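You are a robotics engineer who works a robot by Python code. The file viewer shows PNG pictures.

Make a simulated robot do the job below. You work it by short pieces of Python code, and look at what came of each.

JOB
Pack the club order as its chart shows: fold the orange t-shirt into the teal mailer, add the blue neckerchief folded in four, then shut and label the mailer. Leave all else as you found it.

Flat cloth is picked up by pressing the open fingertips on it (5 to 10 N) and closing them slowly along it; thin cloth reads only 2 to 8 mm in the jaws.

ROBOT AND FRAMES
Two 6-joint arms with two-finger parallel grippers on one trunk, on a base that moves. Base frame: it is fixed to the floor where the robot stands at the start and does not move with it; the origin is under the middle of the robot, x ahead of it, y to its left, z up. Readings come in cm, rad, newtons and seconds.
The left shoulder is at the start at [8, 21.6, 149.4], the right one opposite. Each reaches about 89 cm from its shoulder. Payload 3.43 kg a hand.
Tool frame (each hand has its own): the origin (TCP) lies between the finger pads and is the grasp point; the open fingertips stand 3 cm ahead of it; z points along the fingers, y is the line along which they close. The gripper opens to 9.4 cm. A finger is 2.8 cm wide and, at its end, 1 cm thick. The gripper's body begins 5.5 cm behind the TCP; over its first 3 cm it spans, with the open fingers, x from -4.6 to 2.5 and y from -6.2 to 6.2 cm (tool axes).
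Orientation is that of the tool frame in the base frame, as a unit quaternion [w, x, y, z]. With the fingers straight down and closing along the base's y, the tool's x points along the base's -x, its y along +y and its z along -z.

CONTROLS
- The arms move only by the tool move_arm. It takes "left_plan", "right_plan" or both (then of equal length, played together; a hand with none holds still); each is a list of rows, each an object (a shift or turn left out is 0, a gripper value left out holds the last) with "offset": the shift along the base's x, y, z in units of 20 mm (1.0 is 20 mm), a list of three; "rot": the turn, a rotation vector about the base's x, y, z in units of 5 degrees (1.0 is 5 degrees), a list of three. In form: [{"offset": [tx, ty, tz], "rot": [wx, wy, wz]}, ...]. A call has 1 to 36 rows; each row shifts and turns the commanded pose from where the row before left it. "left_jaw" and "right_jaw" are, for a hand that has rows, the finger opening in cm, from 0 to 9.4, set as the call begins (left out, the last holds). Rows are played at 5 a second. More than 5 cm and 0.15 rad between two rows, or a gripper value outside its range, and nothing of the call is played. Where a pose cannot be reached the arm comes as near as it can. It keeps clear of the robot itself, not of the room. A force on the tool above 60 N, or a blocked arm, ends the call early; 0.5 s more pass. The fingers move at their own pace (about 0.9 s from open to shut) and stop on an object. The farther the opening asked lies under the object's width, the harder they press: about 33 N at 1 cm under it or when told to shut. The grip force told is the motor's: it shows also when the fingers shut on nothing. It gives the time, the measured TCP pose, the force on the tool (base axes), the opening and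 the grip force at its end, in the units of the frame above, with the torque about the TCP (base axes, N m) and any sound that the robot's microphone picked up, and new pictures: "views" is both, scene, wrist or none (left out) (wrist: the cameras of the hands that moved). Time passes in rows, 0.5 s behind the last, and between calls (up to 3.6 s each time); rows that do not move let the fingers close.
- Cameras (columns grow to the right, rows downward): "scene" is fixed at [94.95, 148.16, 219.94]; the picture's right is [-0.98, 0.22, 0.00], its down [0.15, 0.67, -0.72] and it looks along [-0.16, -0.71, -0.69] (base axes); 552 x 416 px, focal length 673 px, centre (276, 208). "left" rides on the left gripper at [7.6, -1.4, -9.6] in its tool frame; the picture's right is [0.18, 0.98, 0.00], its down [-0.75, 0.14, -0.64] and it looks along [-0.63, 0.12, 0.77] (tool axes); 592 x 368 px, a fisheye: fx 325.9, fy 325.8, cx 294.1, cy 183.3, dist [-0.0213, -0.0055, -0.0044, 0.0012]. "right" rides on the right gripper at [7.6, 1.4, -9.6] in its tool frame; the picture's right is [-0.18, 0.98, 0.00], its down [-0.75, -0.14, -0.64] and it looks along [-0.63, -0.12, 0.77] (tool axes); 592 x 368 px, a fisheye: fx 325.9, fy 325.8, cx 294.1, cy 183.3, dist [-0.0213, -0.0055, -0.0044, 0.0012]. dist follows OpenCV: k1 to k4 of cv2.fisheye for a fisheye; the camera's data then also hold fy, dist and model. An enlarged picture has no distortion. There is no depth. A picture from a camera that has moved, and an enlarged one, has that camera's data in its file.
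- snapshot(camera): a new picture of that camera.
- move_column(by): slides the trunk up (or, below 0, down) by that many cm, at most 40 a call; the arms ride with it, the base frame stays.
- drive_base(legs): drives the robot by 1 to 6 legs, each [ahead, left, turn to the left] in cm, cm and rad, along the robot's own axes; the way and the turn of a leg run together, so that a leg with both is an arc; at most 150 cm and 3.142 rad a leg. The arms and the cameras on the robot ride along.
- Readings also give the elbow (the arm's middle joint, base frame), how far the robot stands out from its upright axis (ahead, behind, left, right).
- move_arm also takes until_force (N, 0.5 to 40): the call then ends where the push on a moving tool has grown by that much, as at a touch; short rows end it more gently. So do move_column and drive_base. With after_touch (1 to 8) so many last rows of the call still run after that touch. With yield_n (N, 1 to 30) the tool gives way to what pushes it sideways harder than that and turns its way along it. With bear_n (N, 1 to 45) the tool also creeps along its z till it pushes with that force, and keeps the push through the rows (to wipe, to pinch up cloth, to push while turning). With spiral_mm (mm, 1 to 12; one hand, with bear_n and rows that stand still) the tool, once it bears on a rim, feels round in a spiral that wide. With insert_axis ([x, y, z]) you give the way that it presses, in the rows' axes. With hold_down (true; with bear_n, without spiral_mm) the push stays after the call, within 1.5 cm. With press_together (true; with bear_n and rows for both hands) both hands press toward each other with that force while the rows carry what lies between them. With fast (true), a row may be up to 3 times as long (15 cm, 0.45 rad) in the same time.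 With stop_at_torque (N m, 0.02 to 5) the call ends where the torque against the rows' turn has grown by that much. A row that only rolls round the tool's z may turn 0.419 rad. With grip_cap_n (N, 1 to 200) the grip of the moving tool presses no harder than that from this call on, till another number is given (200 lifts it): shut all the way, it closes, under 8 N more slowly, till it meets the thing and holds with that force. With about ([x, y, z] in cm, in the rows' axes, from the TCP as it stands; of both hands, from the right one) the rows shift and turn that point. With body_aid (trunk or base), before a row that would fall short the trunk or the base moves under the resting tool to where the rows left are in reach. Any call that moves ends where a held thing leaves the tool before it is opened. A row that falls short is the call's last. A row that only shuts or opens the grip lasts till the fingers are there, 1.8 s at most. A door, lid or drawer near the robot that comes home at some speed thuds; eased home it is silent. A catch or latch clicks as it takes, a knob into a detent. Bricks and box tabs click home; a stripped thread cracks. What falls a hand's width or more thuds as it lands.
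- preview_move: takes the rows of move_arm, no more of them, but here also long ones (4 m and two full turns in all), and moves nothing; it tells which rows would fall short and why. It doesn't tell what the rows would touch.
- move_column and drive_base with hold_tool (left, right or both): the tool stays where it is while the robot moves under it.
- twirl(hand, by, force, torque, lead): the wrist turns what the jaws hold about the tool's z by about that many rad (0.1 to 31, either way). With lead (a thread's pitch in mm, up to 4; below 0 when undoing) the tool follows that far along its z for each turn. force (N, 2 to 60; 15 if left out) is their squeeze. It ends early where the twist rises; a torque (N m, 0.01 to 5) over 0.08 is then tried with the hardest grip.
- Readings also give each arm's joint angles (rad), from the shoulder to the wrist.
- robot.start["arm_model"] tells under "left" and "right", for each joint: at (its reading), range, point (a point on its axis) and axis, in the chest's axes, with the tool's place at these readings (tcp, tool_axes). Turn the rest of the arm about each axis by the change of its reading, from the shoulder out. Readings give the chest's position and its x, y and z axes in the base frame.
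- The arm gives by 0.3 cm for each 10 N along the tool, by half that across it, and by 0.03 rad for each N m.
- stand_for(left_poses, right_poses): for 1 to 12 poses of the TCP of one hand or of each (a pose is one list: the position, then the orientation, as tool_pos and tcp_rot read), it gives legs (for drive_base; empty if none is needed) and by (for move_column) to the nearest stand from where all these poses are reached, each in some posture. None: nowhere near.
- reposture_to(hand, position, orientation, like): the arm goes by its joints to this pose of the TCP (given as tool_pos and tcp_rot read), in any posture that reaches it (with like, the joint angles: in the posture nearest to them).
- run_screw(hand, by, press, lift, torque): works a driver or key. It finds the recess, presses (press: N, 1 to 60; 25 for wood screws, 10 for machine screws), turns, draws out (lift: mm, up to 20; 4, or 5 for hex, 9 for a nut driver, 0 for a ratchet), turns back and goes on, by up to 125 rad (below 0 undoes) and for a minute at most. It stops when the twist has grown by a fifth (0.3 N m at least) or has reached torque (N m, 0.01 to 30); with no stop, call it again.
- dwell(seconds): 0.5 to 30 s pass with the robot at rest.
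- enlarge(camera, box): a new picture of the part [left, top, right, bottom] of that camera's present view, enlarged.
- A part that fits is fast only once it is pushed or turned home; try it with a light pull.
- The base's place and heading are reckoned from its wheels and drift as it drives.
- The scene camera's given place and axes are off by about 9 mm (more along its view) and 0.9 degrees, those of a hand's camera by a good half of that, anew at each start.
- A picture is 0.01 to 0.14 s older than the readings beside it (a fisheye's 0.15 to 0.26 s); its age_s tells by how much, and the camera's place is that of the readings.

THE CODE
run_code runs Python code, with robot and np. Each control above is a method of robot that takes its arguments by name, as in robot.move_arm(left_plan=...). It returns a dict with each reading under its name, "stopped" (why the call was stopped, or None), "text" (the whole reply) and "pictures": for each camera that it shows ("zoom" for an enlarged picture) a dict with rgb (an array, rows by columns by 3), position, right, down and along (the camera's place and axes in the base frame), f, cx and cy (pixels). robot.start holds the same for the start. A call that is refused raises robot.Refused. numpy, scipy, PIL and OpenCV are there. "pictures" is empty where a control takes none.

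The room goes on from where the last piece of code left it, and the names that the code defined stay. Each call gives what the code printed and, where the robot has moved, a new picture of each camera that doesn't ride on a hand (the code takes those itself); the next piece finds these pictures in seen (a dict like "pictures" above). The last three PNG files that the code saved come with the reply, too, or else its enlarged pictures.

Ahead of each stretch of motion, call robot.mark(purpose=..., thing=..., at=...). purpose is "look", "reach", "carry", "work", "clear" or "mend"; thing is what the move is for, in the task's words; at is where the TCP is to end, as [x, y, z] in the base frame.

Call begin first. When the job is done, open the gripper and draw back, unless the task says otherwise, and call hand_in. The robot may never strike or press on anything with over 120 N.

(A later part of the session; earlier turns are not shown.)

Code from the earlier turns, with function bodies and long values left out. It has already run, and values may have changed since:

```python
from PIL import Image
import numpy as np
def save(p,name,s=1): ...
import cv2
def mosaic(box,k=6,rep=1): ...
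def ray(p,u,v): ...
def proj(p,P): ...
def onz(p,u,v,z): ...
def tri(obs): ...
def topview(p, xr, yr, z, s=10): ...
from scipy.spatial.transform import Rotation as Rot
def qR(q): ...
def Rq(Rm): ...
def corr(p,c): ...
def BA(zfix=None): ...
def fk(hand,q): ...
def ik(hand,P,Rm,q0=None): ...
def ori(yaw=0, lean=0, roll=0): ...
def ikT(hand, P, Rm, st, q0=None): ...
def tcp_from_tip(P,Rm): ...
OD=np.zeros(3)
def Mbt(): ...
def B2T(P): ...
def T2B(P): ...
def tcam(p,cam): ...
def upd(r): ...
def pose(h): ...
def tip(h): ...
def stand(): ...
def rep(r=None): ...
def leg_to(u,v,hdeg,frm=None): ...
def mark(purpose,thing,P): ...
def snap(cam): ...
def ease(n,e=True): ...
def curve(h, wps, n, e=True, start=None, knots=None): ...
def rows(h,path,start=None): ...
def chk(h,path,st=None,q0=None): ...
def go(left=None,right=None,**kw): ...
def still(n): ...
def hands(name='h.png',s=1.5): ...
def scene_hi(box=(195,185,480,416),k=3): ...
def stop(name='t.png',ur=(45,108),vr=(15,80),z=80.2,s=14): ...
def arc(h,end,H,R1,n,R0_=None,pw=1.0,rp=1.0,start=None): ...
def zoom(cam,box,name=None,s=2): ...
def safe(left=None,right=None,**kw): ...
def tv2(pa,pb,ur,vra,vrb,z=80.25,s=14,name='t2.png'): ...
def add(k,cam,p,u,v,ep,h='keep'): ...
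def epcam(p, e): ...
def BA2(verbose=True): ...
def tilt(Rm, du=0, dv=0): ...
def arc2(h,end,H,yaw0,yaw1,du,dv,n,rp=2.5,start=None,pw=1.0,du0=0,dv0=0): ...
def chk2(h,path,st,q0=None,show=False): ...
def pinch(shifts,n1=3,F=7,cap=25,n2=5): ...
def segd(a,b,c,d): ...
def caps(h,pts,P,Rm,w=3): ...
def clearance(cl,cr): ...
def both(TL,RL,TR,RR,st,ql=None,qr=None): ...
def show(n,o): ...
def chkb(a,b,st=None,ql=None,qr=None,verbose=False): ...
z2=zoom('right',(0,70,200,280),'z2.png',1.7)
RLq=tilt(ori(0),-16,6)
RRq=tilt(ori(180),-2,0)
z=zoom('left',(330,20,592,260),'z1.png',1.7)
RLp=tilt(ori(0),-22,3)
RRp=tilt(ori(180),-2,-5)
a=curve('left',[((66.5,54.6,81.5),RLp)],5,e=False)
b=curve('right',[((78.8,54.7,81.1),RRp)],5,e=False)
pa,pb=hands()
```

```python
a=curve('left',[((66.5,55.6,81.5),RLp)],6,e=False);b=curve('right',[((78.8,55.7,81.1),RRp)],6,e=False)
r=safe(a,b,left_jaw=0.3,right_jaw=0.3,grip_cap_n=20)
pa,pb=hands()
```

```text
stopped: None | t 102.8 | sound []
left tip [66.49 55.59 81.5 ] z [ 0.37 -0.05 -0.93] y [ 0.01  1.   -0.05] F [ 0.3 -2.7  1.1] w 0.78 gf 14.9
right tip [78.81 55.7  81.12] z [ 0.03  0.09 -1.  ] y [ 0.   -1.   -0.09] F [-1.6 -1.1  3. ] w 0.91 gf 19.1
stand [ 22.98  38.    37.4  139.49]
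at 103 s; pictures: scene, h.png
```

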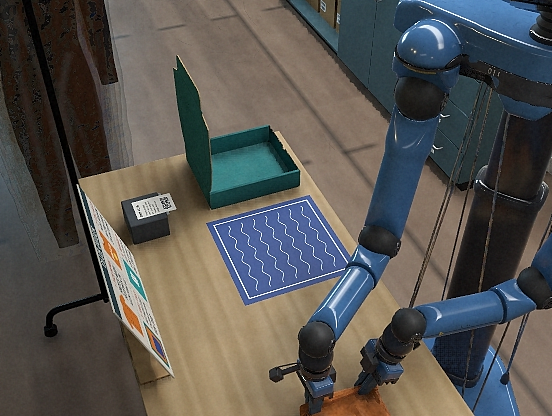

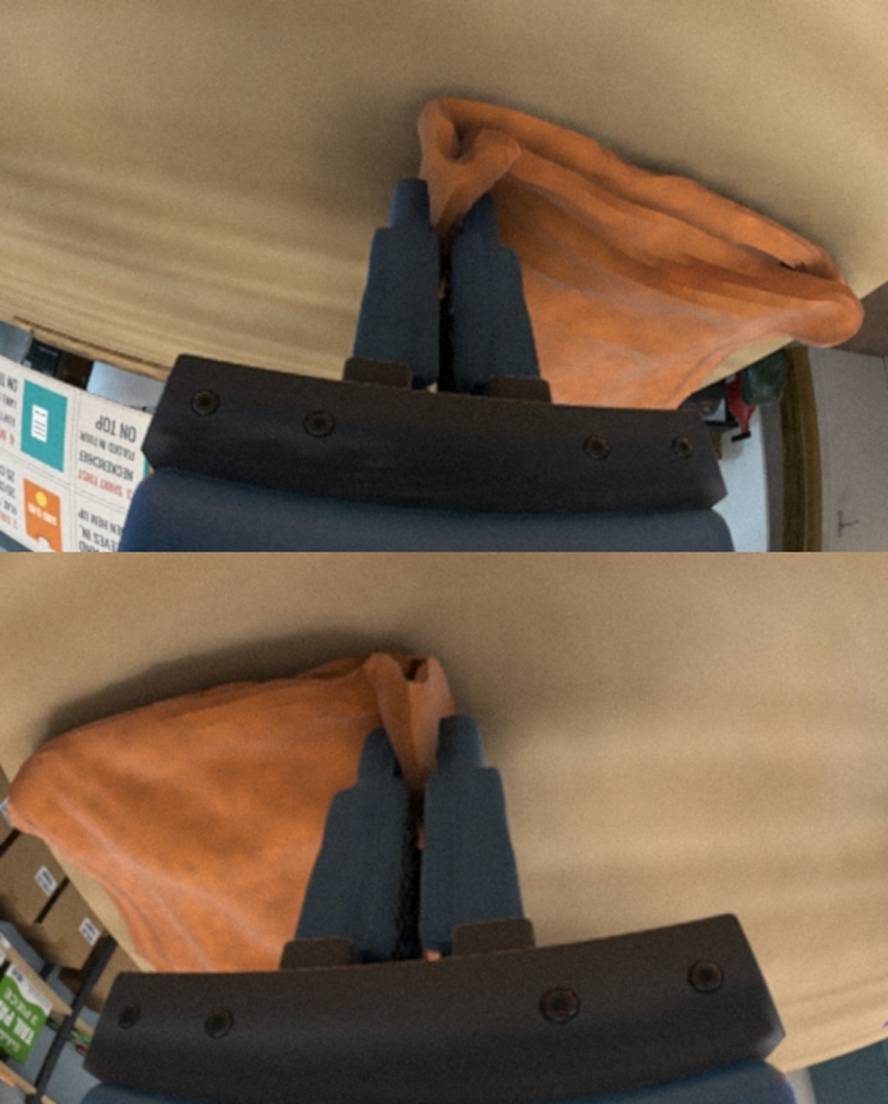

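```python
a=curve('left',[((66.5,59.8,81.8),RLp)],6);b=curve('right',[((78.8,59.9,81.45),RRp)],6)
mark('work','orange t-shirt',(72.5,63,84.4))
r=safe(a,b)
pa,pb=hands();tv2(pa,pb,(55,92),(45,88),(45,88),80.3,14)
```

```text
stopped: None | t 104.6 | sound []
left tip [66.53 59.83 81.74] z [ 0.37 -0.05 -0.93] y [ 0.01  1.   -0.05] F [-0.2 -1.8  0. ] w 0.78 gf 15.4
right tip [78.79 59.94 81.34] z [ 0.03  0.09 -1.  ] y [ 0.   -1.   -0.09] F [-1.5 -0.8  2.1] w 0.91 gf 19.7
stand [ 22.98  38.    37.4  139.48]
at 105 s; pictures: scene, h.png, t2.png
```

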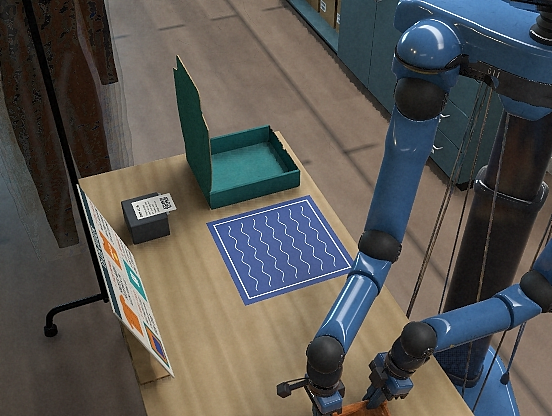

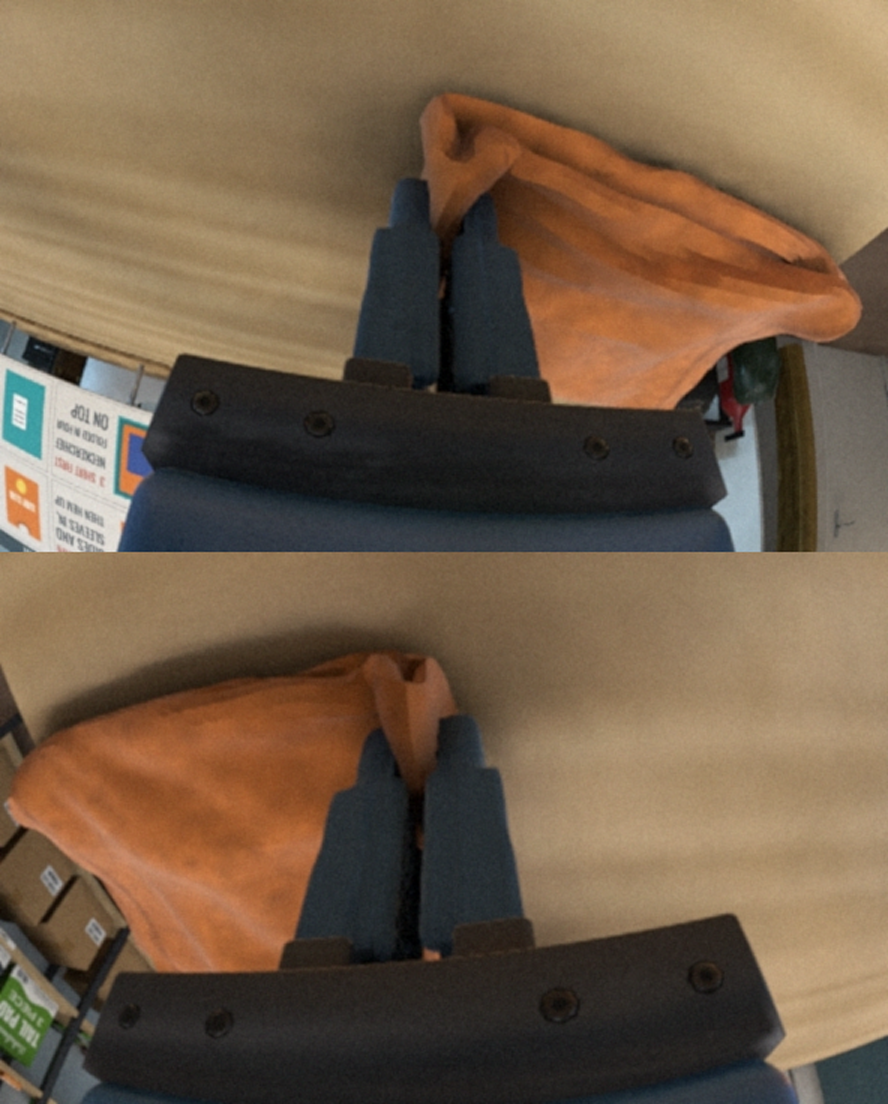

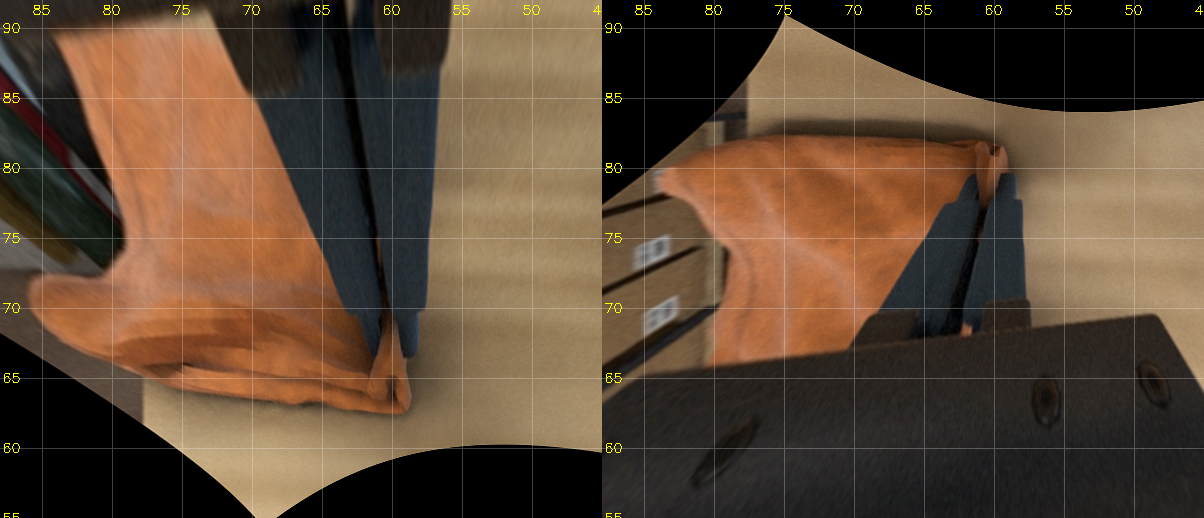

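```python
a=curve('left',[((66.5,63.6,81.7),RLp)],6);b=curve('right',[((78.8,63.7,81.3),RRp)],6)
r=safe(a,b)
a=curve('left',[((66.5,63.4,81.7),RLp),((66.5,61.3,81.8),RLp),((66.3,61,86),RLp),((65,66,91),tilt(ori(0),-18,3))],12,knots=[0.15,0.45,0.72,1],e=False)
b=curve('right',[((78.8,63.5,81.3),RRp),((78.8,61.4,81.4),RRp),((78.8,61,86),RRp),((78.8,66,91),tilt(ori(180),-6,-3))],12,knots=[0.15,0.45,0.72,1],e=False)
chkb(a,b)
mark('clear','orange t-shirt',(72,66,94))
r=safe(a,b,left_jaw=5.2,right_jaw=5.2,grip_cap_n=200)
pa,pb=hands();tv2(pa,pb,(55,92),(48,92),(48,92),81,14)
```

```text
stopped: None | t 106.5 | sound []
left tip [66.52 63.55 81.7 ] z [ 0.38 -0.05 -0.92] y [ 0.01  1.   -0.06] F [-0.6 -2.  -0.2] w 0.78 gf 15.3
right tip [78.8  63.67 81.31] z [ 0.03  0.09 -1.  ] y [ 0.   -1.   -0.09] F [-1.9 -0.2  1. ] w 0.91 gf 18.9
stand [ 22.98  38.    37.4  139.48]
errL 0.00 errR 0.00 mL 0.36 mR 0.27 clear 5.2 wrist fore elbz 104
stopped: None | t 109.5 | sound []
left tip [64.98 66.09 90.95] z [ 0.31 -0.05 -0.95] y [ 0.01  1.   -0.04] F [ 0.4 -1.  -1.7] w 5.2 gf 0.1
right tip [78.81 65.98 90.99] z [ 0.11  0.05 -0.99] y [ 0.01 -1.   -0.05] F [-1.   1.   0.9] w 5.18 gf 0.1
stand [ 22.97  38.01  37.4  139.48]
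at 109 s; pictures: scene, h.png, t2.png
```

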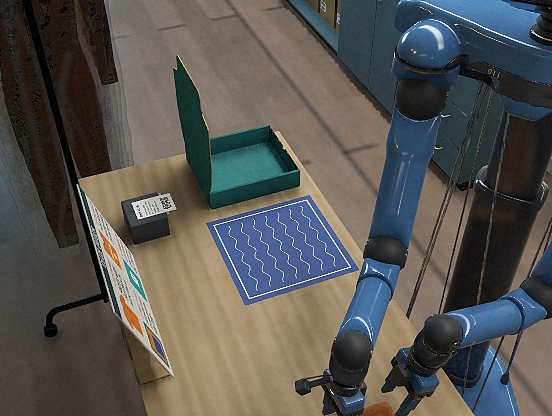

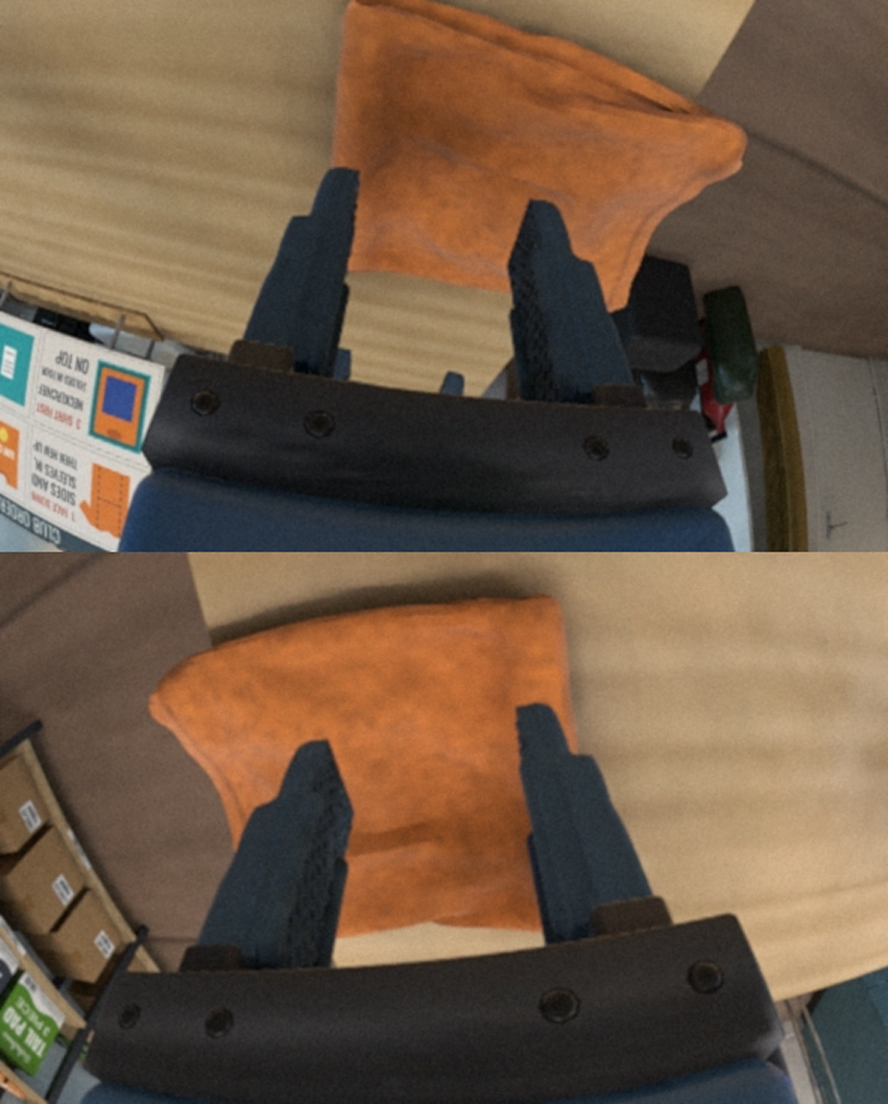

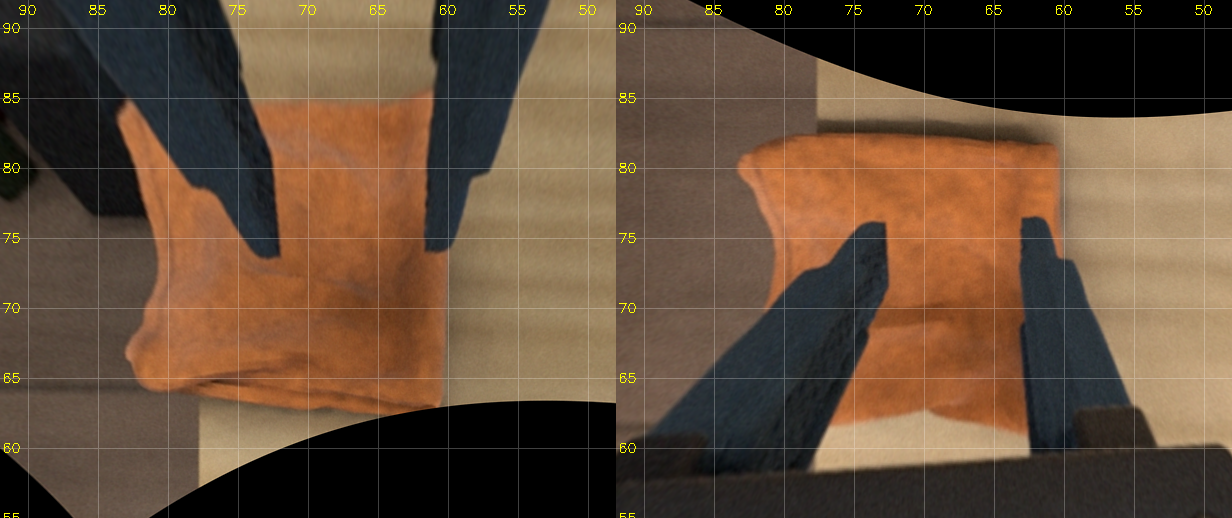

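```python
def hor(h,pitch,yaw=-90):
    # fingers point along heading 'yaw' (deg), pitched down by 'pitch' (90 = straight down); camera outward
    Rm=ori(-90 if h=='left' else 90)
    return Rot.from_euler('z',yaw,degrees=True).as_matrix()@Rot.from_euler('y',-(90-pitch),degrees=True).as_matrix()@Rm
print(hor('left',0).round(2))
qL=[0,0,0,1.5,0,-0.5,-1.5];qR=[0,0,0,1.5,0,-0.5,1.5]
for st in [(30,115,-45,125),(35,125,-55,125),(35,125,-55,132),(42,130,-62,130),(50,135,-70,130),(50,135,-70,138),(35,120,-50,135)]:
    print(st)
    o=both((79.5,86,78.5),hor('left',0),(66.5,86,78.5),hor('right',0),st,qL,qR);show('pre',o)
    o=both((79.5,79.2,80.5),hor('left',0),(66.5,79.2,80.5),hor('right',0),st,o['ql'],o['qr']);show('grasp',o)
    o=both((79.5,72,93),hor('left',35),(66.5,72,93),hor('right',35),st,o['ql'],o['qr']);show('lift',o)
```

```text
[[ 1.  0.  0.]
 [ 0. -0. -1.]
 [-0.  1. -0.]]
(30, 115, -45, 125)
pre L e4.2 m0.00 [ 0.28 -0.09  1.6   1.43 -1.05 -3.  ] R e0.0 m0.15 [-1.11  0.54  0.58 -1.43 -1.86  0.47] clear -2.0 fore fore
grasp L e3.2 m0.00 [ 0.12  0.01  1.53  1.43 -0.89 -3.  ] R e0.0 m0.26 [-0.97  0.4   0.88 -1.52 -1.75  0.29] clear -1.3 fore fore
lift L e0.0 m0.64 [-0.08  0.34  1.82  0.58 -1.37 -2.16] R e0.0 m0.18 [-0.72  0.39  1.73 -1.01 -1.83 -0.5 ] clear 1.1 fore fore
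(35, 125, -55, 125)
pre L e3.6 m0.00 [ 0.18 -0.12  1.63  1.42 -0.77 -3.  ] R e0.0 m0.36 [-1.04  0.35  0.9  -1.55 -1.64  0.33] clear 0.1 fore fore
grasp L e2.7 m0.00 [ 0.04  0.01  1.52  1.43 -0.64 -3.  ] R e0.0 m0.51 [-0.88  0.32  1.01 -1.59 -1.5   0.24] clear 0.7 fore fore
lift L e0.0 m0.74 [-0.1   0.37  1.76  0.43 -1.27 -2.02] R e0.0 m0.36 [-0.64  0.41  1.7  -0.89 -1.64 -0.62] clear 2.0 fore fore
(35, 125, -55, 132)
pre L e0.0 m1.07 [ 0.2   0.01  1.11 -1.17  0.9  -0.6 ] R e0.9 m0.18 [-1.04  0.59  0.22 -1.51 -1.59  0.76] clear 0.4 fore fore
grasp L e0.0 m1.00 [ 0.06  0.13  1.04 -1.1   0.77 -0.61] R e0.0 m0.33 [-0.88  0.55  0.36 -1.62 -1.51  0.66] clear 0.9 fore fore
lift L e0.0 m0.19 [-0.1   0.31  1.63 -2.67  1.09  1.03] R e0.0 m0.49 [-0.64  0.35  1.57 -0.89 -1.52 -0.46] clear 1.8 fore fore
(42, 130, -62, 130)
pre L e0.0 m1.04 [ 0.07 -0.11  1.31 -1.04  0.66 -0.64] R e0.0 m0.51 [-1.    0.27  0.83 -1.61 -1.5   0.47] clear 1.5 fore fore
grasp L e0.0 m1.18 [-0.04  0.03  1.23 -1.    0.54 -0.64] R e0.0 m0.67 [-0.83  0.27  0.91 -1.67 -1.34  0.4 ] clear 2.0 fore fore
lift L e0.0 m0.03 [-0.15  0.29  1.71 -2.83  1.1   1.23] R e0.0 m0.56 [-0.58  0.32  1.68 -0.81 -1.45 -0.63] clear 2.6 motor motor
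(50, 135, -70, 130)
pre L e0.0 m1.00 [-0.1  -0.16  1.35 -0.61  0.45 -1.01] R e0.0 m0.71 [-0.92  0.12  1.05 -1.69 -1.29  0.42] clear 2.6 motor motor
grasp L e0.0 m1.15 [-0.15  0.    1.26 -0.58  0.37 -1.02] R e0.0 m0.88 [-0.75  0.17  1.05 -1.75 -1.13  0.39] clear 2.6 motor motor
lift L e0.0 m0.84 [-0.2   0.29  1.72  0.14 -1.06 -1.72] R e0.0 m0.68 [-0.52  0.3   1.7  -0.7  -1.33 -0.78] clear 2.6 motor motor
(50, 135, -70, 138)
pre L e0.0 m0.81 [-0.1   0.02  0.85 -0.38  0.74 -1.29] R e0.7 m0.18 [-0.92  0.44  0.22 -1.81 -1.36  0.94] clear 2.6 motor motor
grasp L e0.0 m0.69 [-0.15  0.18  0.72 -0.32  0.69 -1.32] R e0.5 m0.18 [-0.75  0.49  0.22 -1.94 -1.25  0.92] clear 2.6 motor motor
lift L e0.0 m1.03 [-0.2   0.24  1.53  0.17 -0.83 -1.77] R e0.0 m0.86 [-0.52  0.26  1.51 -0.75 -1.15 -0.61] clear 2.6 motor motor
(35, 120, -50, 135)
pre L e0.0 m0.93 [ 0.2   0.03  0.97 -1.16  1.02 -0.69] R e2.2 m0.18 [-1.09  0.56  0.22 -1.4  -1.65  0.81] clear 0.6 fore fore
grasp L e0.0 m0.89 [ 0.04  0.13  0.92 -1.07  0.88 -0.71] R e0.7 m0.18 [-0.93  0.57  0.22 -1.52 -1.59  0.79] clear 1.0 fore fore
lift L e0.0 m0.24 [-0.14  0.22  1.65 -2.62  1.06  0.95] R e0.0 m0.43 [-0.67  0.24  1.62 -0.93 -1.58 -0.36] clear 1.4 fore fore
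at 109 s; pictures: none, as the robot has not moved
```

```python
for st in [(72,136,-90,128),(72,132,-90,135),(72,132,-90,139.5),(66,134,-85,132)]:
    print(st)
    o=both((79.5,87,79),hor('left',0,-92),(66.5,87,79),hor('right',0,-88),st,[0,0,0,1.5,-1.5,-0.5,0],[0,0,0,1.5,-1.5,-0.5,0]);show('pre',o)
    o=both((79.5,79.2,80.5),hor('left',0,-92),(66.5,79.2,80.5),hor('right',0,-88),st,o['ql'],o['qr']);show('grasp',o)
    o=both((79.5,77,86),hor('left',20),(66.5,77,86),hor('right',20),st,o['ql'],o['qr']);show('lift',o)
    o=both((79.5,73,95),hor('left',45),(66.5,73,95),hor('right',45),st,o['ql'],o['qr']);show('lift',o)
    o=both((79.5,76,101),hor('left',55),(66.5,76,101),hor('right',55),st,o['ql'],o['qr']);show('lift',o)
```

```text
(72, 136, -90, 128)
pre L e0.0 m0.85 [-0.65 -0.3   1.56 -1.98 -0.68  0.51] R e0.0 m0.89 [-0.71 -0.27  1.53 -1.93 -0.74  0.46] clear 3.4 motor motor
grasp L e0.0 m0.83 [-0.48 -0.14  1.47 -2.03 -0.5   0.51] R e0.0 m0.89 [-0.54 -0.11  1.45 -1.97 -0.55  0.46] clear 3.4 motor motor
lift L e0.0 m0.71 [-0.45 -0.09  1.86 -0.69 -0.7  -0.84] R e0.0 m0.73 [-0.51 -0.07  1.83 -0.75 -0.74 -0.78] clear 2.6 motor motor
lift L e0.0 m0.50 [-0.35  0.29  1.96 -0.25 -1.5  -1.3 ] R e0.0 m0.50 [-0.4   0.31  1.94 -0.28 -1.5  -1.26] clear 2.6 motor motor
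lift L e0.0 m0.10 [-0.35  0.45  2.05 -0.21 -1.91 -1.35] R e0.0 m0.10 [-0.39  0.46  2.02 -0.24 -1.91 -1.32] clear 2.6 motor motor
(72, 132, -90, 135)
pre L e0.0 m0.76 [-0.77 -0.27  1.27 -2.1  -0.9   0.75] R e0.0 m0.83 [-0.84 -0.23  1.25 -2.04 -0.94  0.71] clear 3.4 motor motor
grasp L e0.0 m0.61 [-0.56 -0.14  1.22 -2.25 -0.7   0.82] R e0.0 m0.68 [-0.62 -0.11  1.19 -2.18 -0.74  0.76] clear 3.4 motor motor
lift L e0.0 m0.84 [-0.51 -0.18  1.72 -0.97 -0.59 -0.5 ] R e0.0 m0.87 [-0.57 -0.16  1.7  -1.01 -0.64 -0.45] clear 2.6 motor motor
lift L e0.0 m0.60 [-0.39  0.11  1.97 -0.28 -1.34 -1.22] R e0.0 m0.62 [-0.44  0.13  1.94 -0.31 -1.35 -1.18] clear 2.6 motor motor
lift L e0.0 m0.24 [-0.39  0.24  2.11 -0.22 -1.77 -1.29] R e0.0 m0.24 [-0.43  0.25  2.08 -0.25 -1.77 -1.26] clear 2.6 motor motor
(72, 132, -90, 139.5)
pre L e0.0 m0.65 [-0.77 -0.16  0.99 -2.21 -0.99  0.94] R e0.0 m0.72 [-0.84 -0.12  0.95 -2.14 -1.03  0.9 ] clear 3.4 motor motor
grasp L e0.0 m0.46 [-0.56 -0.03  0.93 -2.4  -0.82  1.01] R e0.0 m0.53 [-0.62  0.    0.89 -2.33 -0.86  0.97] clear 3.4 motor motor
lift L e0.0 m0.99 [-0.51 -0.16  1.55 -1.17 -0.53 -0.27] R e0.0 m1.02 [-0.57 -0.13  1.53 -1.19 -0.58 -0.23] clear 2.6 motor motor
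lift L e0.0 m0.70 [-0.39  0.07  1.87 -0.29 -1.21 -1.18] R e0.0 m0.72 [-0.44  0.09  1.84 -0.32 -1.22 -1.14] clear 2.6 motor motor
lift L e0.0 m0.38 [-0.39  0.16  2.04 -0.22 -1.63 -1.26] R e0.0 m0.38 [-0.43  0.18  2.02 -0.24 -1.63 -1.22] clear 2.6 motor motor
(66, 134, -85, 132)
pre L e0.0 m0.47 [-0.51 -0.31  1.42 -2.4  -0.59  0.92] R e0.0 m0.97 [-0.89 -0.17  1.31 -1.86 -1.01  0.52] clear 3.4 motor motor
grasp L e0.0 m0.36 [-0.39 -0.15  1.34 -2.5  -0.46  0.98] R e0.0 m0.90 [-0.67 -0.06  1.25 -1.96 -0.8   0.54] clear 3.4 motor motor
lift L e0.0 m0.78 [-0.38 -0.15  1.79 -0.59 -0.5  -0.93] R e0.0 m0.85 [-0.62 -0.08  1.71 -1.   -0.81 -0.46] clear 2.6 motor motor
lift L e0.0 m0.61 [-0.31  0.2   1.96 -0.16 -1.38 -1.38] R e0.0 m0.56 [-0.46  0.23  1.91 -0.38 -1.45 -1.11] clear 2.6 motor motor
lift L e0.0 m0.20 [-0.31  0.34  2.07 -0.13 -1.81 -1.42] R e0.0 m0.17 [-0.46  0.36  2.03 -0.32 -1.84 -1.19] clear 2.6 motor motor
at 109 s; pictures: none, as the robot has not moved
```

```python
l1=leg_to(21,101,-25);l2=leg_to(72,133,-90,frm=(21,101,-25));print(l1,l2)
mark('reach','orange t-shirt',(73,82.2,80.5))
r=upd(robot.drive_base(legs=[l1,l2]));rep(r)
pa,pb=hands();tv2(pa,pb,(40,100),(45,95),(45,95),80,12)
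```

```text
[5.088891611376885, 66.05461567103627, -1.0890832321071842] [0.43680354836773994, 63.56059512622078, -1.1344640137963142]
stopped: None | t 116.8 | sound []
Traceback (most recent call last):
  File "code56", line 4, in <module>
    r=upd(robot.drive_base(legs=[l1,l2]));rep(r)
                                          ~~~^^^
  File "code12", line 27, in rep
    P,Rm=pose(h)
         ~~~~^^^
  File "code12", line 19, in pose
    def pose(h): return B2T(STATE[h+'_tool_pos']),Mbt()@qR(STATE[h+'_tcp_rot'])
                                                        ~~^^^^^^^^^^^^^^^^^^^^^
TypeError: 'list' object is not callable
at 117 s; pictures: scene
```

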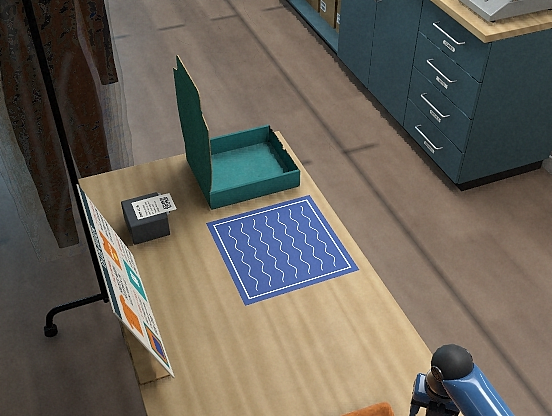

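```python
def qR(q): return Rot.from_quat([q[1],q[2],q[3],q[0]]).as_matrix()
rep()
pa,pb=hands();tv2(pa,pb,(40,100),(45,95),(45,95),80,12)
Image.fromarray(mosaic([165,45,315,220],6,1)).save('bx.png')
```

```text
left tip [67.13 81.07 90.97] z [-0.22 -0.21 -0.95] y [ 0.77 -0.63 -0.04] F [ 0.5  0.7 -0.2] w 5.2 gf 0.1
right tip [58.45 70.26 90.99] z [-0.03 -0.12 -0.99] y [-0.79  0.62 -0.05] F [0.8 0.4 1.4] w 5.18 gf 0.2
stand [ 72.08 131.56 -91.23 139.48]
at 117 s; pictures: h.png, t2.png, bx.png
```

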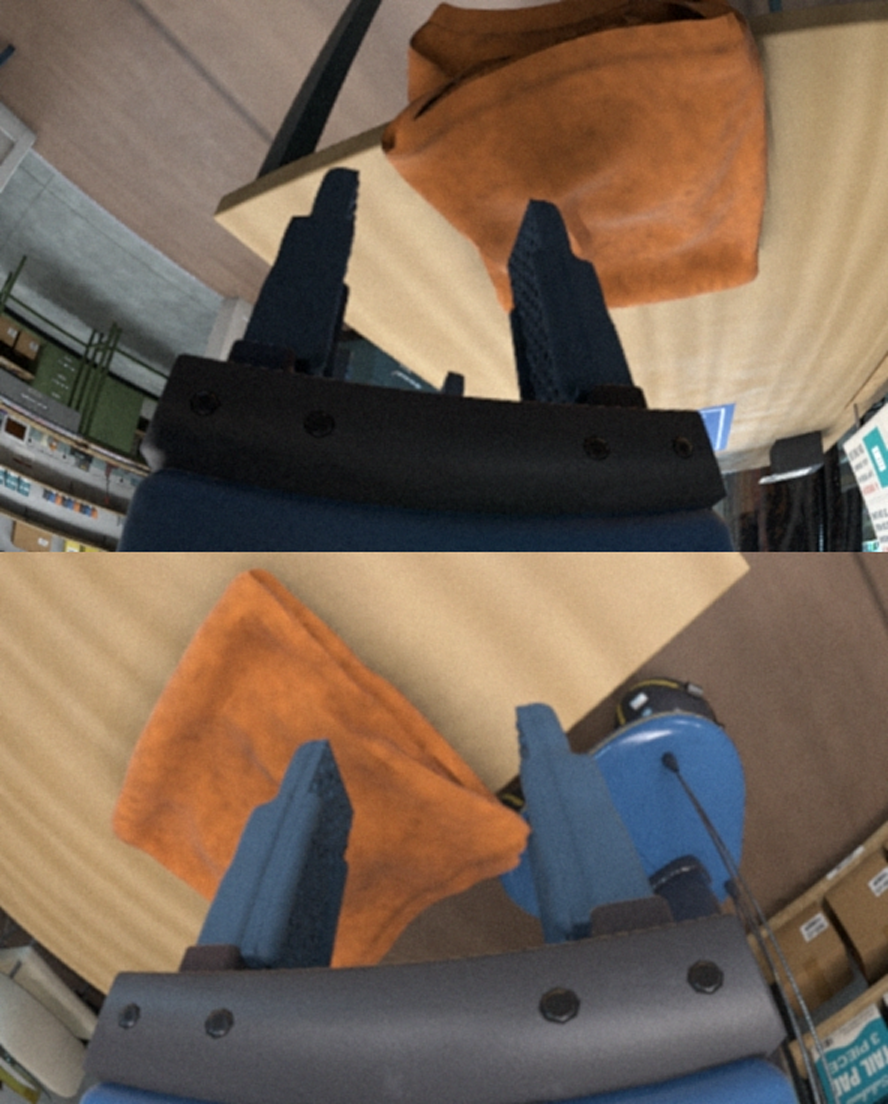

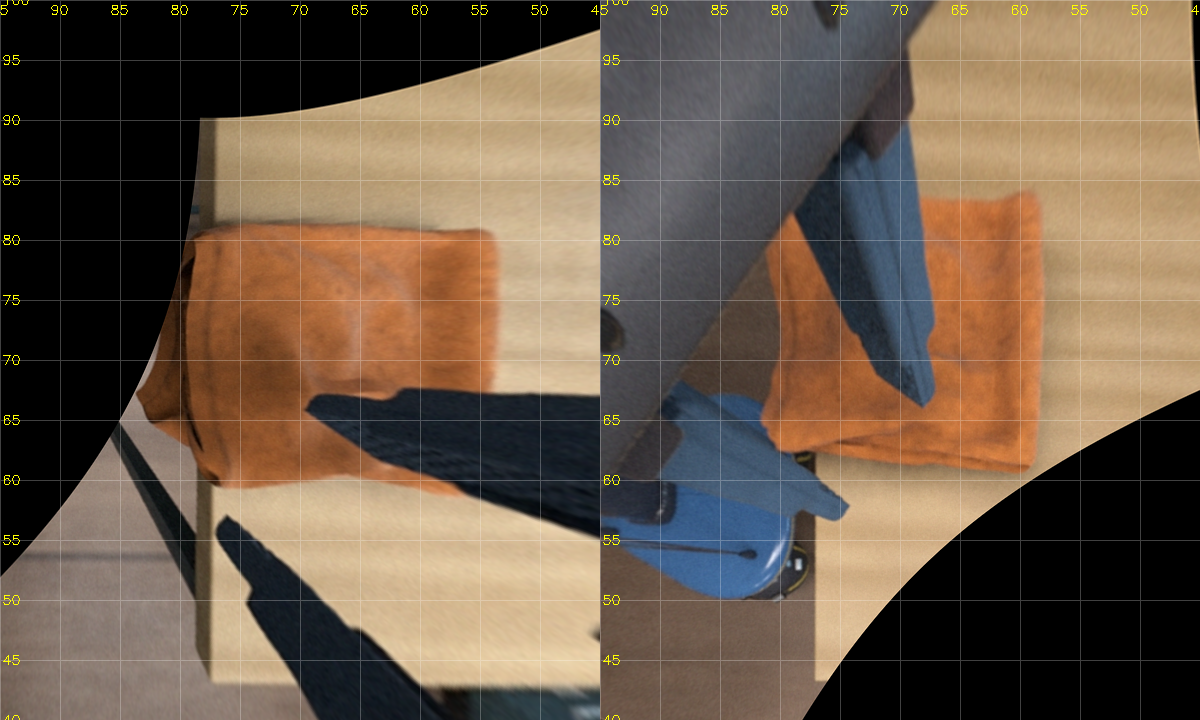

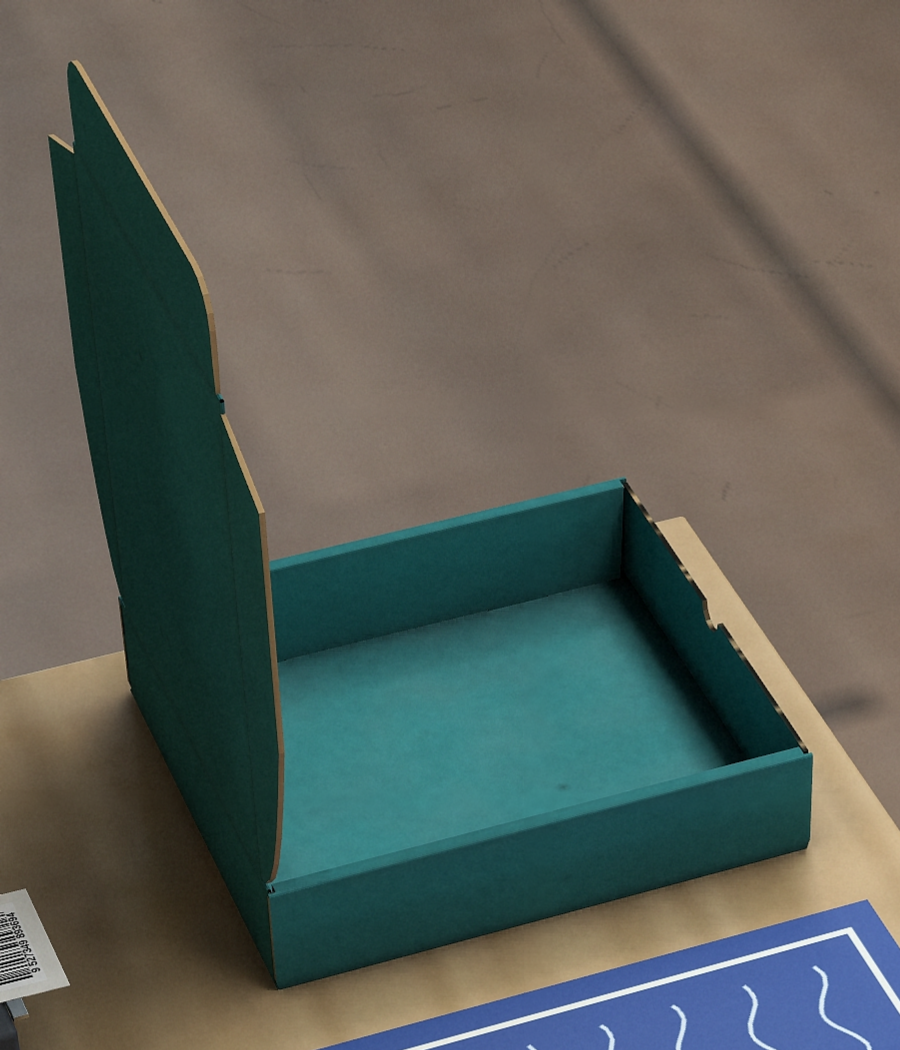

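```python
def reloc(seen_,true_,dyaw=0):
    a=np.radians(dyaw);M=np.array([[np.cos(a),-np.sin(a)],[np.sin(a),np.cos(a)]])
    OD[:2]=M@(OD[:2]-np.array(seen_))+np.array(true_);OD[2]+=a
reloc((43.2,77.2),(45.0,78.9),0.3);rep()
HL=hor('left',0,-92);HR=hor('right',0,-88)
a=curve('left',[((77,88,89.5),hor('left',45,-95)),((79.5,90,82),hor('left',10,-92)),((79.3,87.5,79.5),HL)],20,knots=[0.45,0.83,1]);b=curve('right',[((62.5,85,90),hor('right',50,-92)),((66.3,90,82),hor('right',10,-88)),((66.5,87.5,79.5),HR)],20,knots=[0.45,0.83,1])
chkb(a,b);chk('left',a);chk('right',b)
r=safe(a,b,left_jaw=8,right_jaw=8)
pa,pb=hands()
```

```text
left tip [68.91 82.89 90.97] z [-0.22 -0.21 -0.95] y [ 0.78 -0.63 -0.04] F [ 0.5  0.7 -0.2] w 5.2 gf 0.1
right tip [60.28 72.04 90.99] z [-0.02 -0.12 -0.99] y [-0.79  0.61 -0.05] F [0.8 0.4 1.4] w 5.18 gf 0.2
stand [ 73.59 133.41 -90.93 139.48]
errL 0.00 errR 0.00 mL 0.36 mR 0.28 clear 3.2 motor motor elbz 103
left n 20 maxerr 0.00 minmargin 0.36 min elbow z 103 maxstep 1.9 cm 0.174 rad
right n 20 maxerr 0.00 minmargin 0.28 min elbow z 103 maxstep 2.4 cm 0.159 rad
Traceback (most recent call last):
  File "code58", line 9, in <module>
    r=safe(a,b,left_jaw=8,right_jaw=8)
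  File "code23", line 9, in safe
    return go(left,right,**kw)
  File "code14", line 37, in go
    r=upd(robot.move_arm(**kw));rep(r);return r
          ~~~~~~~~~~~~~~^^^^^^
Refused: row 7 steps farther than a row can; nothing moved
at 117 s; pictures: scene
```

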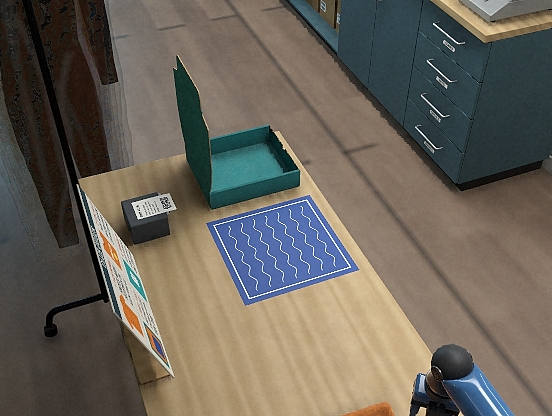

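```python
a=curve('left',[((77,88,89.5),hor('left',45,-95)),((79.5,90,82),hor('left',10,-92)),((79.3,87.5,79.5),HL)],24,knots=[0.5,0.85,1]);b=curve('right',[((62.5,85,90),hor('right',50,-92)),((66.3,90,82),hor('right',10,-88)),((66.5,87.5,79.5),HR)],24,knots=[0.47,0.85,1])
chk('left',a);chk('right',b)
r=safe(a,b,left_jaw=8,right_jaw=8)
pa,pb=hands()
```

```text
left n 24 maxerr 0.00 minmargin 0.36 min elbow z 103 maxstep 1.7 cm 0.132 rad
right n 24 maxerr 0.00 minmargin 0.27 min elbow z 103 maxstep 2.0 cm 0.128 rad
stopped: None | t 122.1 | sound []
left tip [79.43 87.53 79.54] z [-0.04 -1.   -0.  ] y [-0. -0.  1.] F [ 2.   0.8 -0.7] w 8.0 gf 0.1
right tip [66.69 87.53 79.55] z [ 0.04 -1.   -0.  ] y [-0.  0. -1.] F [-1.2  2.6 -0.6] w 7.98 gf 0.1
stand [ 73.64 133.41 -90.93 139.48]
at 122 s; pictures: scene, h.png
```

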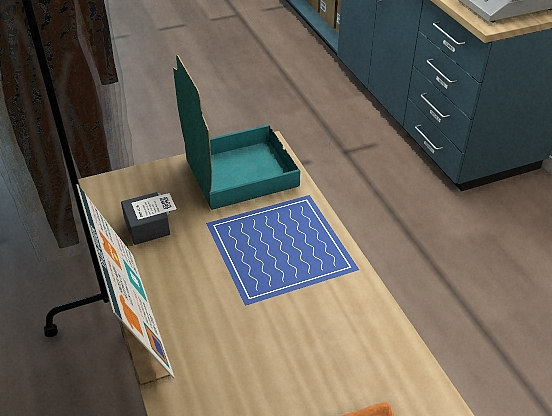

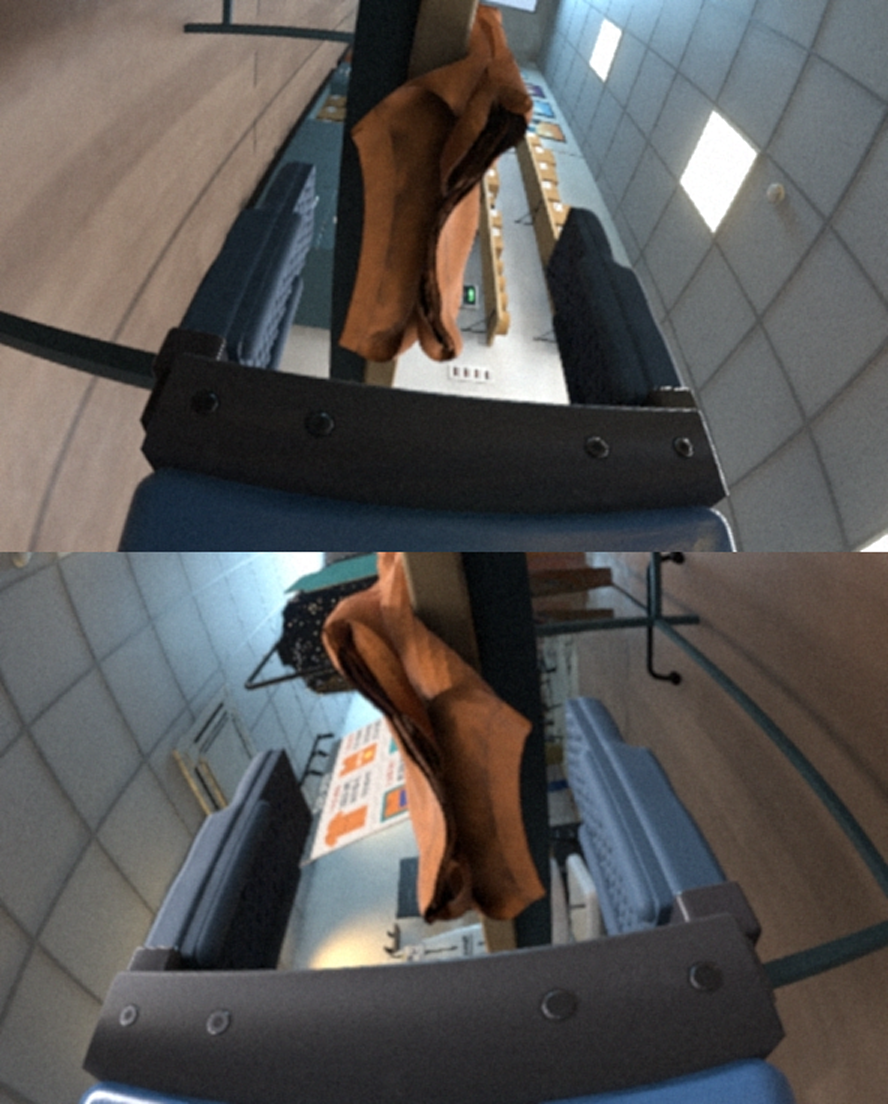

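```python
A=tcam(pa,'left');B=tcam(pb,'right')
def t2(a,b,s=1.5,off=552): return tri([(A,a[0]/s,a[1]/s),(B,b[0]/s,(b[1]-off)/s)])
print('far tip',t2((353,132),(543,895)));print('near tip',t2((341,345),(531,727)))
print('far hem',t2((530,115),(432,919)));print('near hem',t2((447,359),(327,637)))
print('mid collar',t2((364,210),(519,790)))
def draw(p,pts,col=(0,255,0),s=2,im=None):
    if im is None: im=cv2.resize(p['rgb'],None,fx=s,fy=s,interpolation=cv2.INTER_CUBIC)
    for P in pts:
        u,v=proj(p,P)*s
        if np.isfinite(u) and abs(u)<1e4 and abs(v)<1e4:cv2.circle(im,(int(u),int(v)),2,col,-1)
    return im
E=[(u,78.9,80) for u in np.arange(45,116,1.0)]
Image.fromarray(np.vstack([draw(A,E),draw(B,E)])).save('d.png')
```

```text
far tip (array([79.4 , 82.55, 75.85]), array([0.05, 0.05]))
near tip (array([68.  , 84.24, 76.15]), array([0.03, 0.03]))
far hem (array([81.21, 81.81, 82.53]), array([0.23, 0.23]))
near hem (array([64.21, 81.29, 82.82]), array([0.24, 0.24]))
mid collar (array([73.94, 80.22, 76.48]), array([0.04, 0.04]))
at 122 s; pictures: d.png
```

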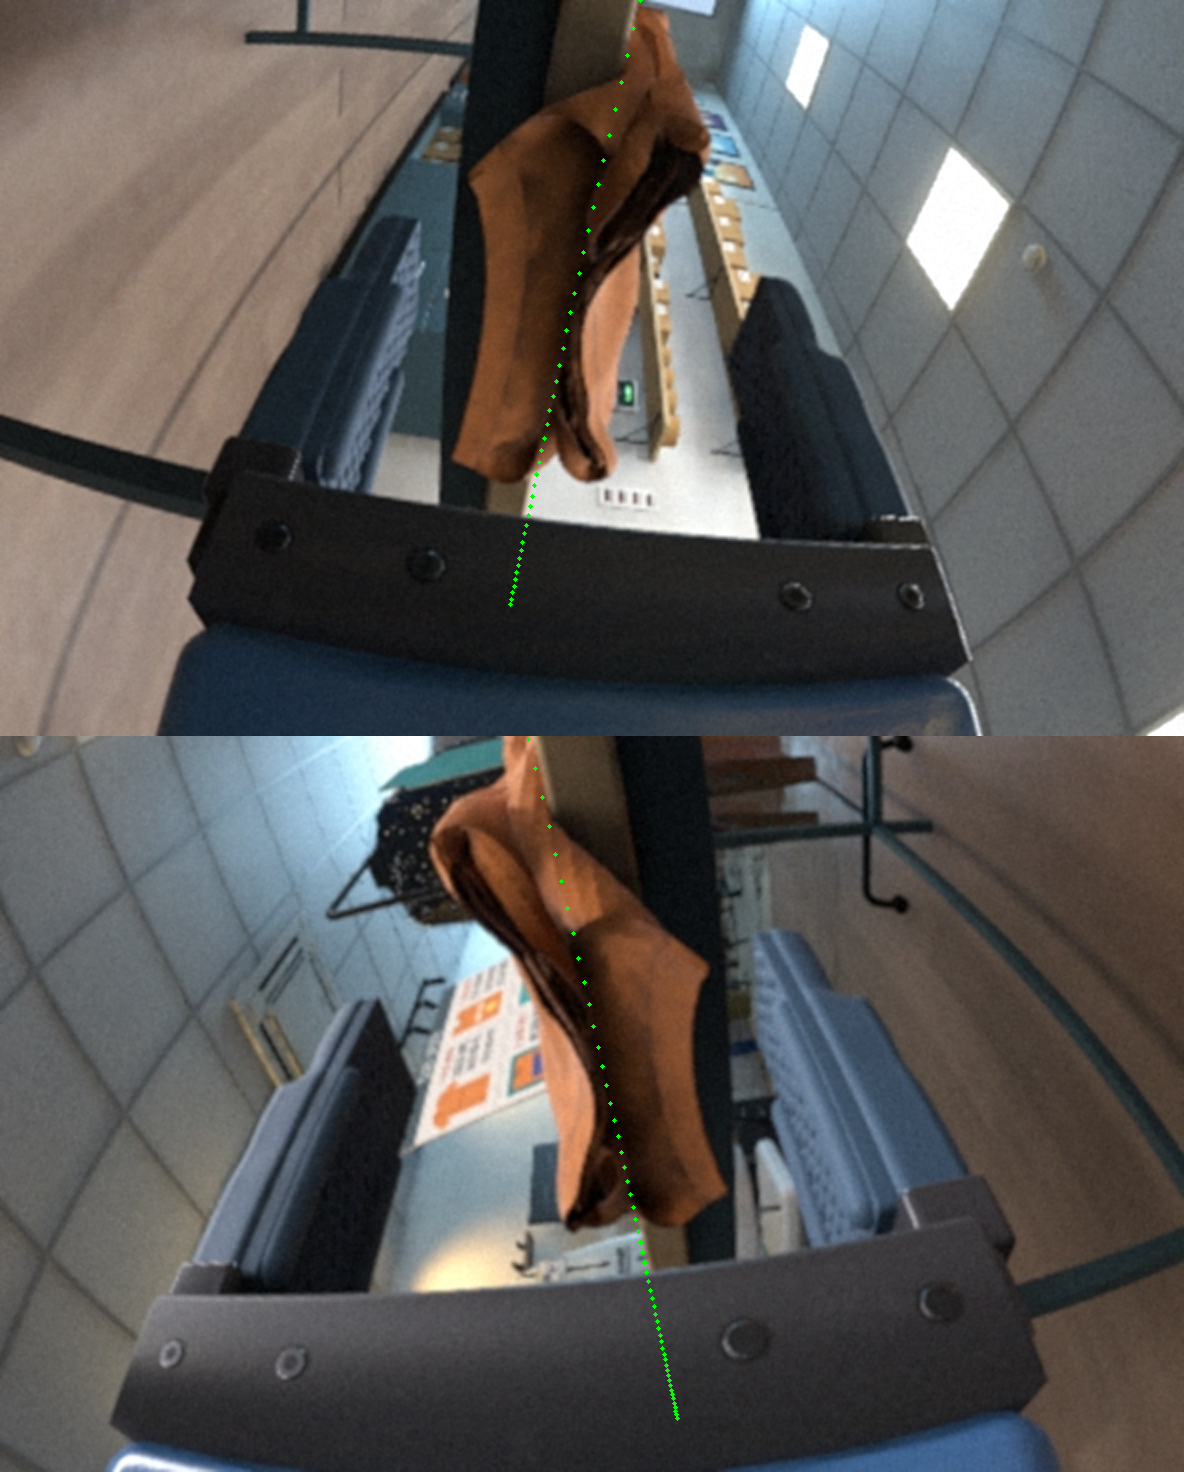

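```python
a=curve('left',[((80.6,83.5,79.2),HL),((80.6,79.6,79.2),HL)],7);b=curve('right',[((65.8,83.5,79.2),HR),((65.8,79.6,79.2),HR)],7)
chkb(a,b)
r=safe(a,b,left_jaw=9.4,right_jaw=9.4,until_force=8)
pa,pb=hands('h0.png')
a=curve('left',[((80.6,79.7,80.7),HL)],5,e=False);b=curve('right',[((65.8,79.7,80.7),HR)],5,e=False)
if r['stopped'] is None:
    r=safe(a,b,left_jaw=5.5,right_jaw=5.5)
    pa,pb=hands()
```

```text
errL 0.00 errR 0.00 mL 0.42 mR 0.38 clear 3.7 motor motor elbz 103
stopped: None | t 126.3 | sound []
left tip [80.51 79.52 79.12] z [-0.03 -1.    0.  ] y [0. 0. 1.] F [ 2.5  0.2 -1.9] w 9.41 gf 0.1
right tip [65.76 79.58 79.15] z [ 0.04 -1.    0.  ] y [-0. -0. -1.] F [ 0.3  1.6 -0.3] w 9.38 gf 0.0
stand [ 73.64 133.41 -90.93 139.48]
stopped: None | t 127.9 | sound []
left tip [80.61 79.74 80.74] z [-0.03 -1.    0.  ] y [0. 0. 1.] F [ 1.7 -0.7 -2.7] w 5.5 gf 0.0
right tip [65.85 79.69 80.69] z [ 0.03 -1.   -0.  ] y [ 0.01  0.   -1.  ] F [-0.   1.7 -1.1] w 5.47 gf 0.1
stand [ 73.64 133.41 -90.93 139.48]
at 128 s; pictures: scene, h0.png, h.png
```

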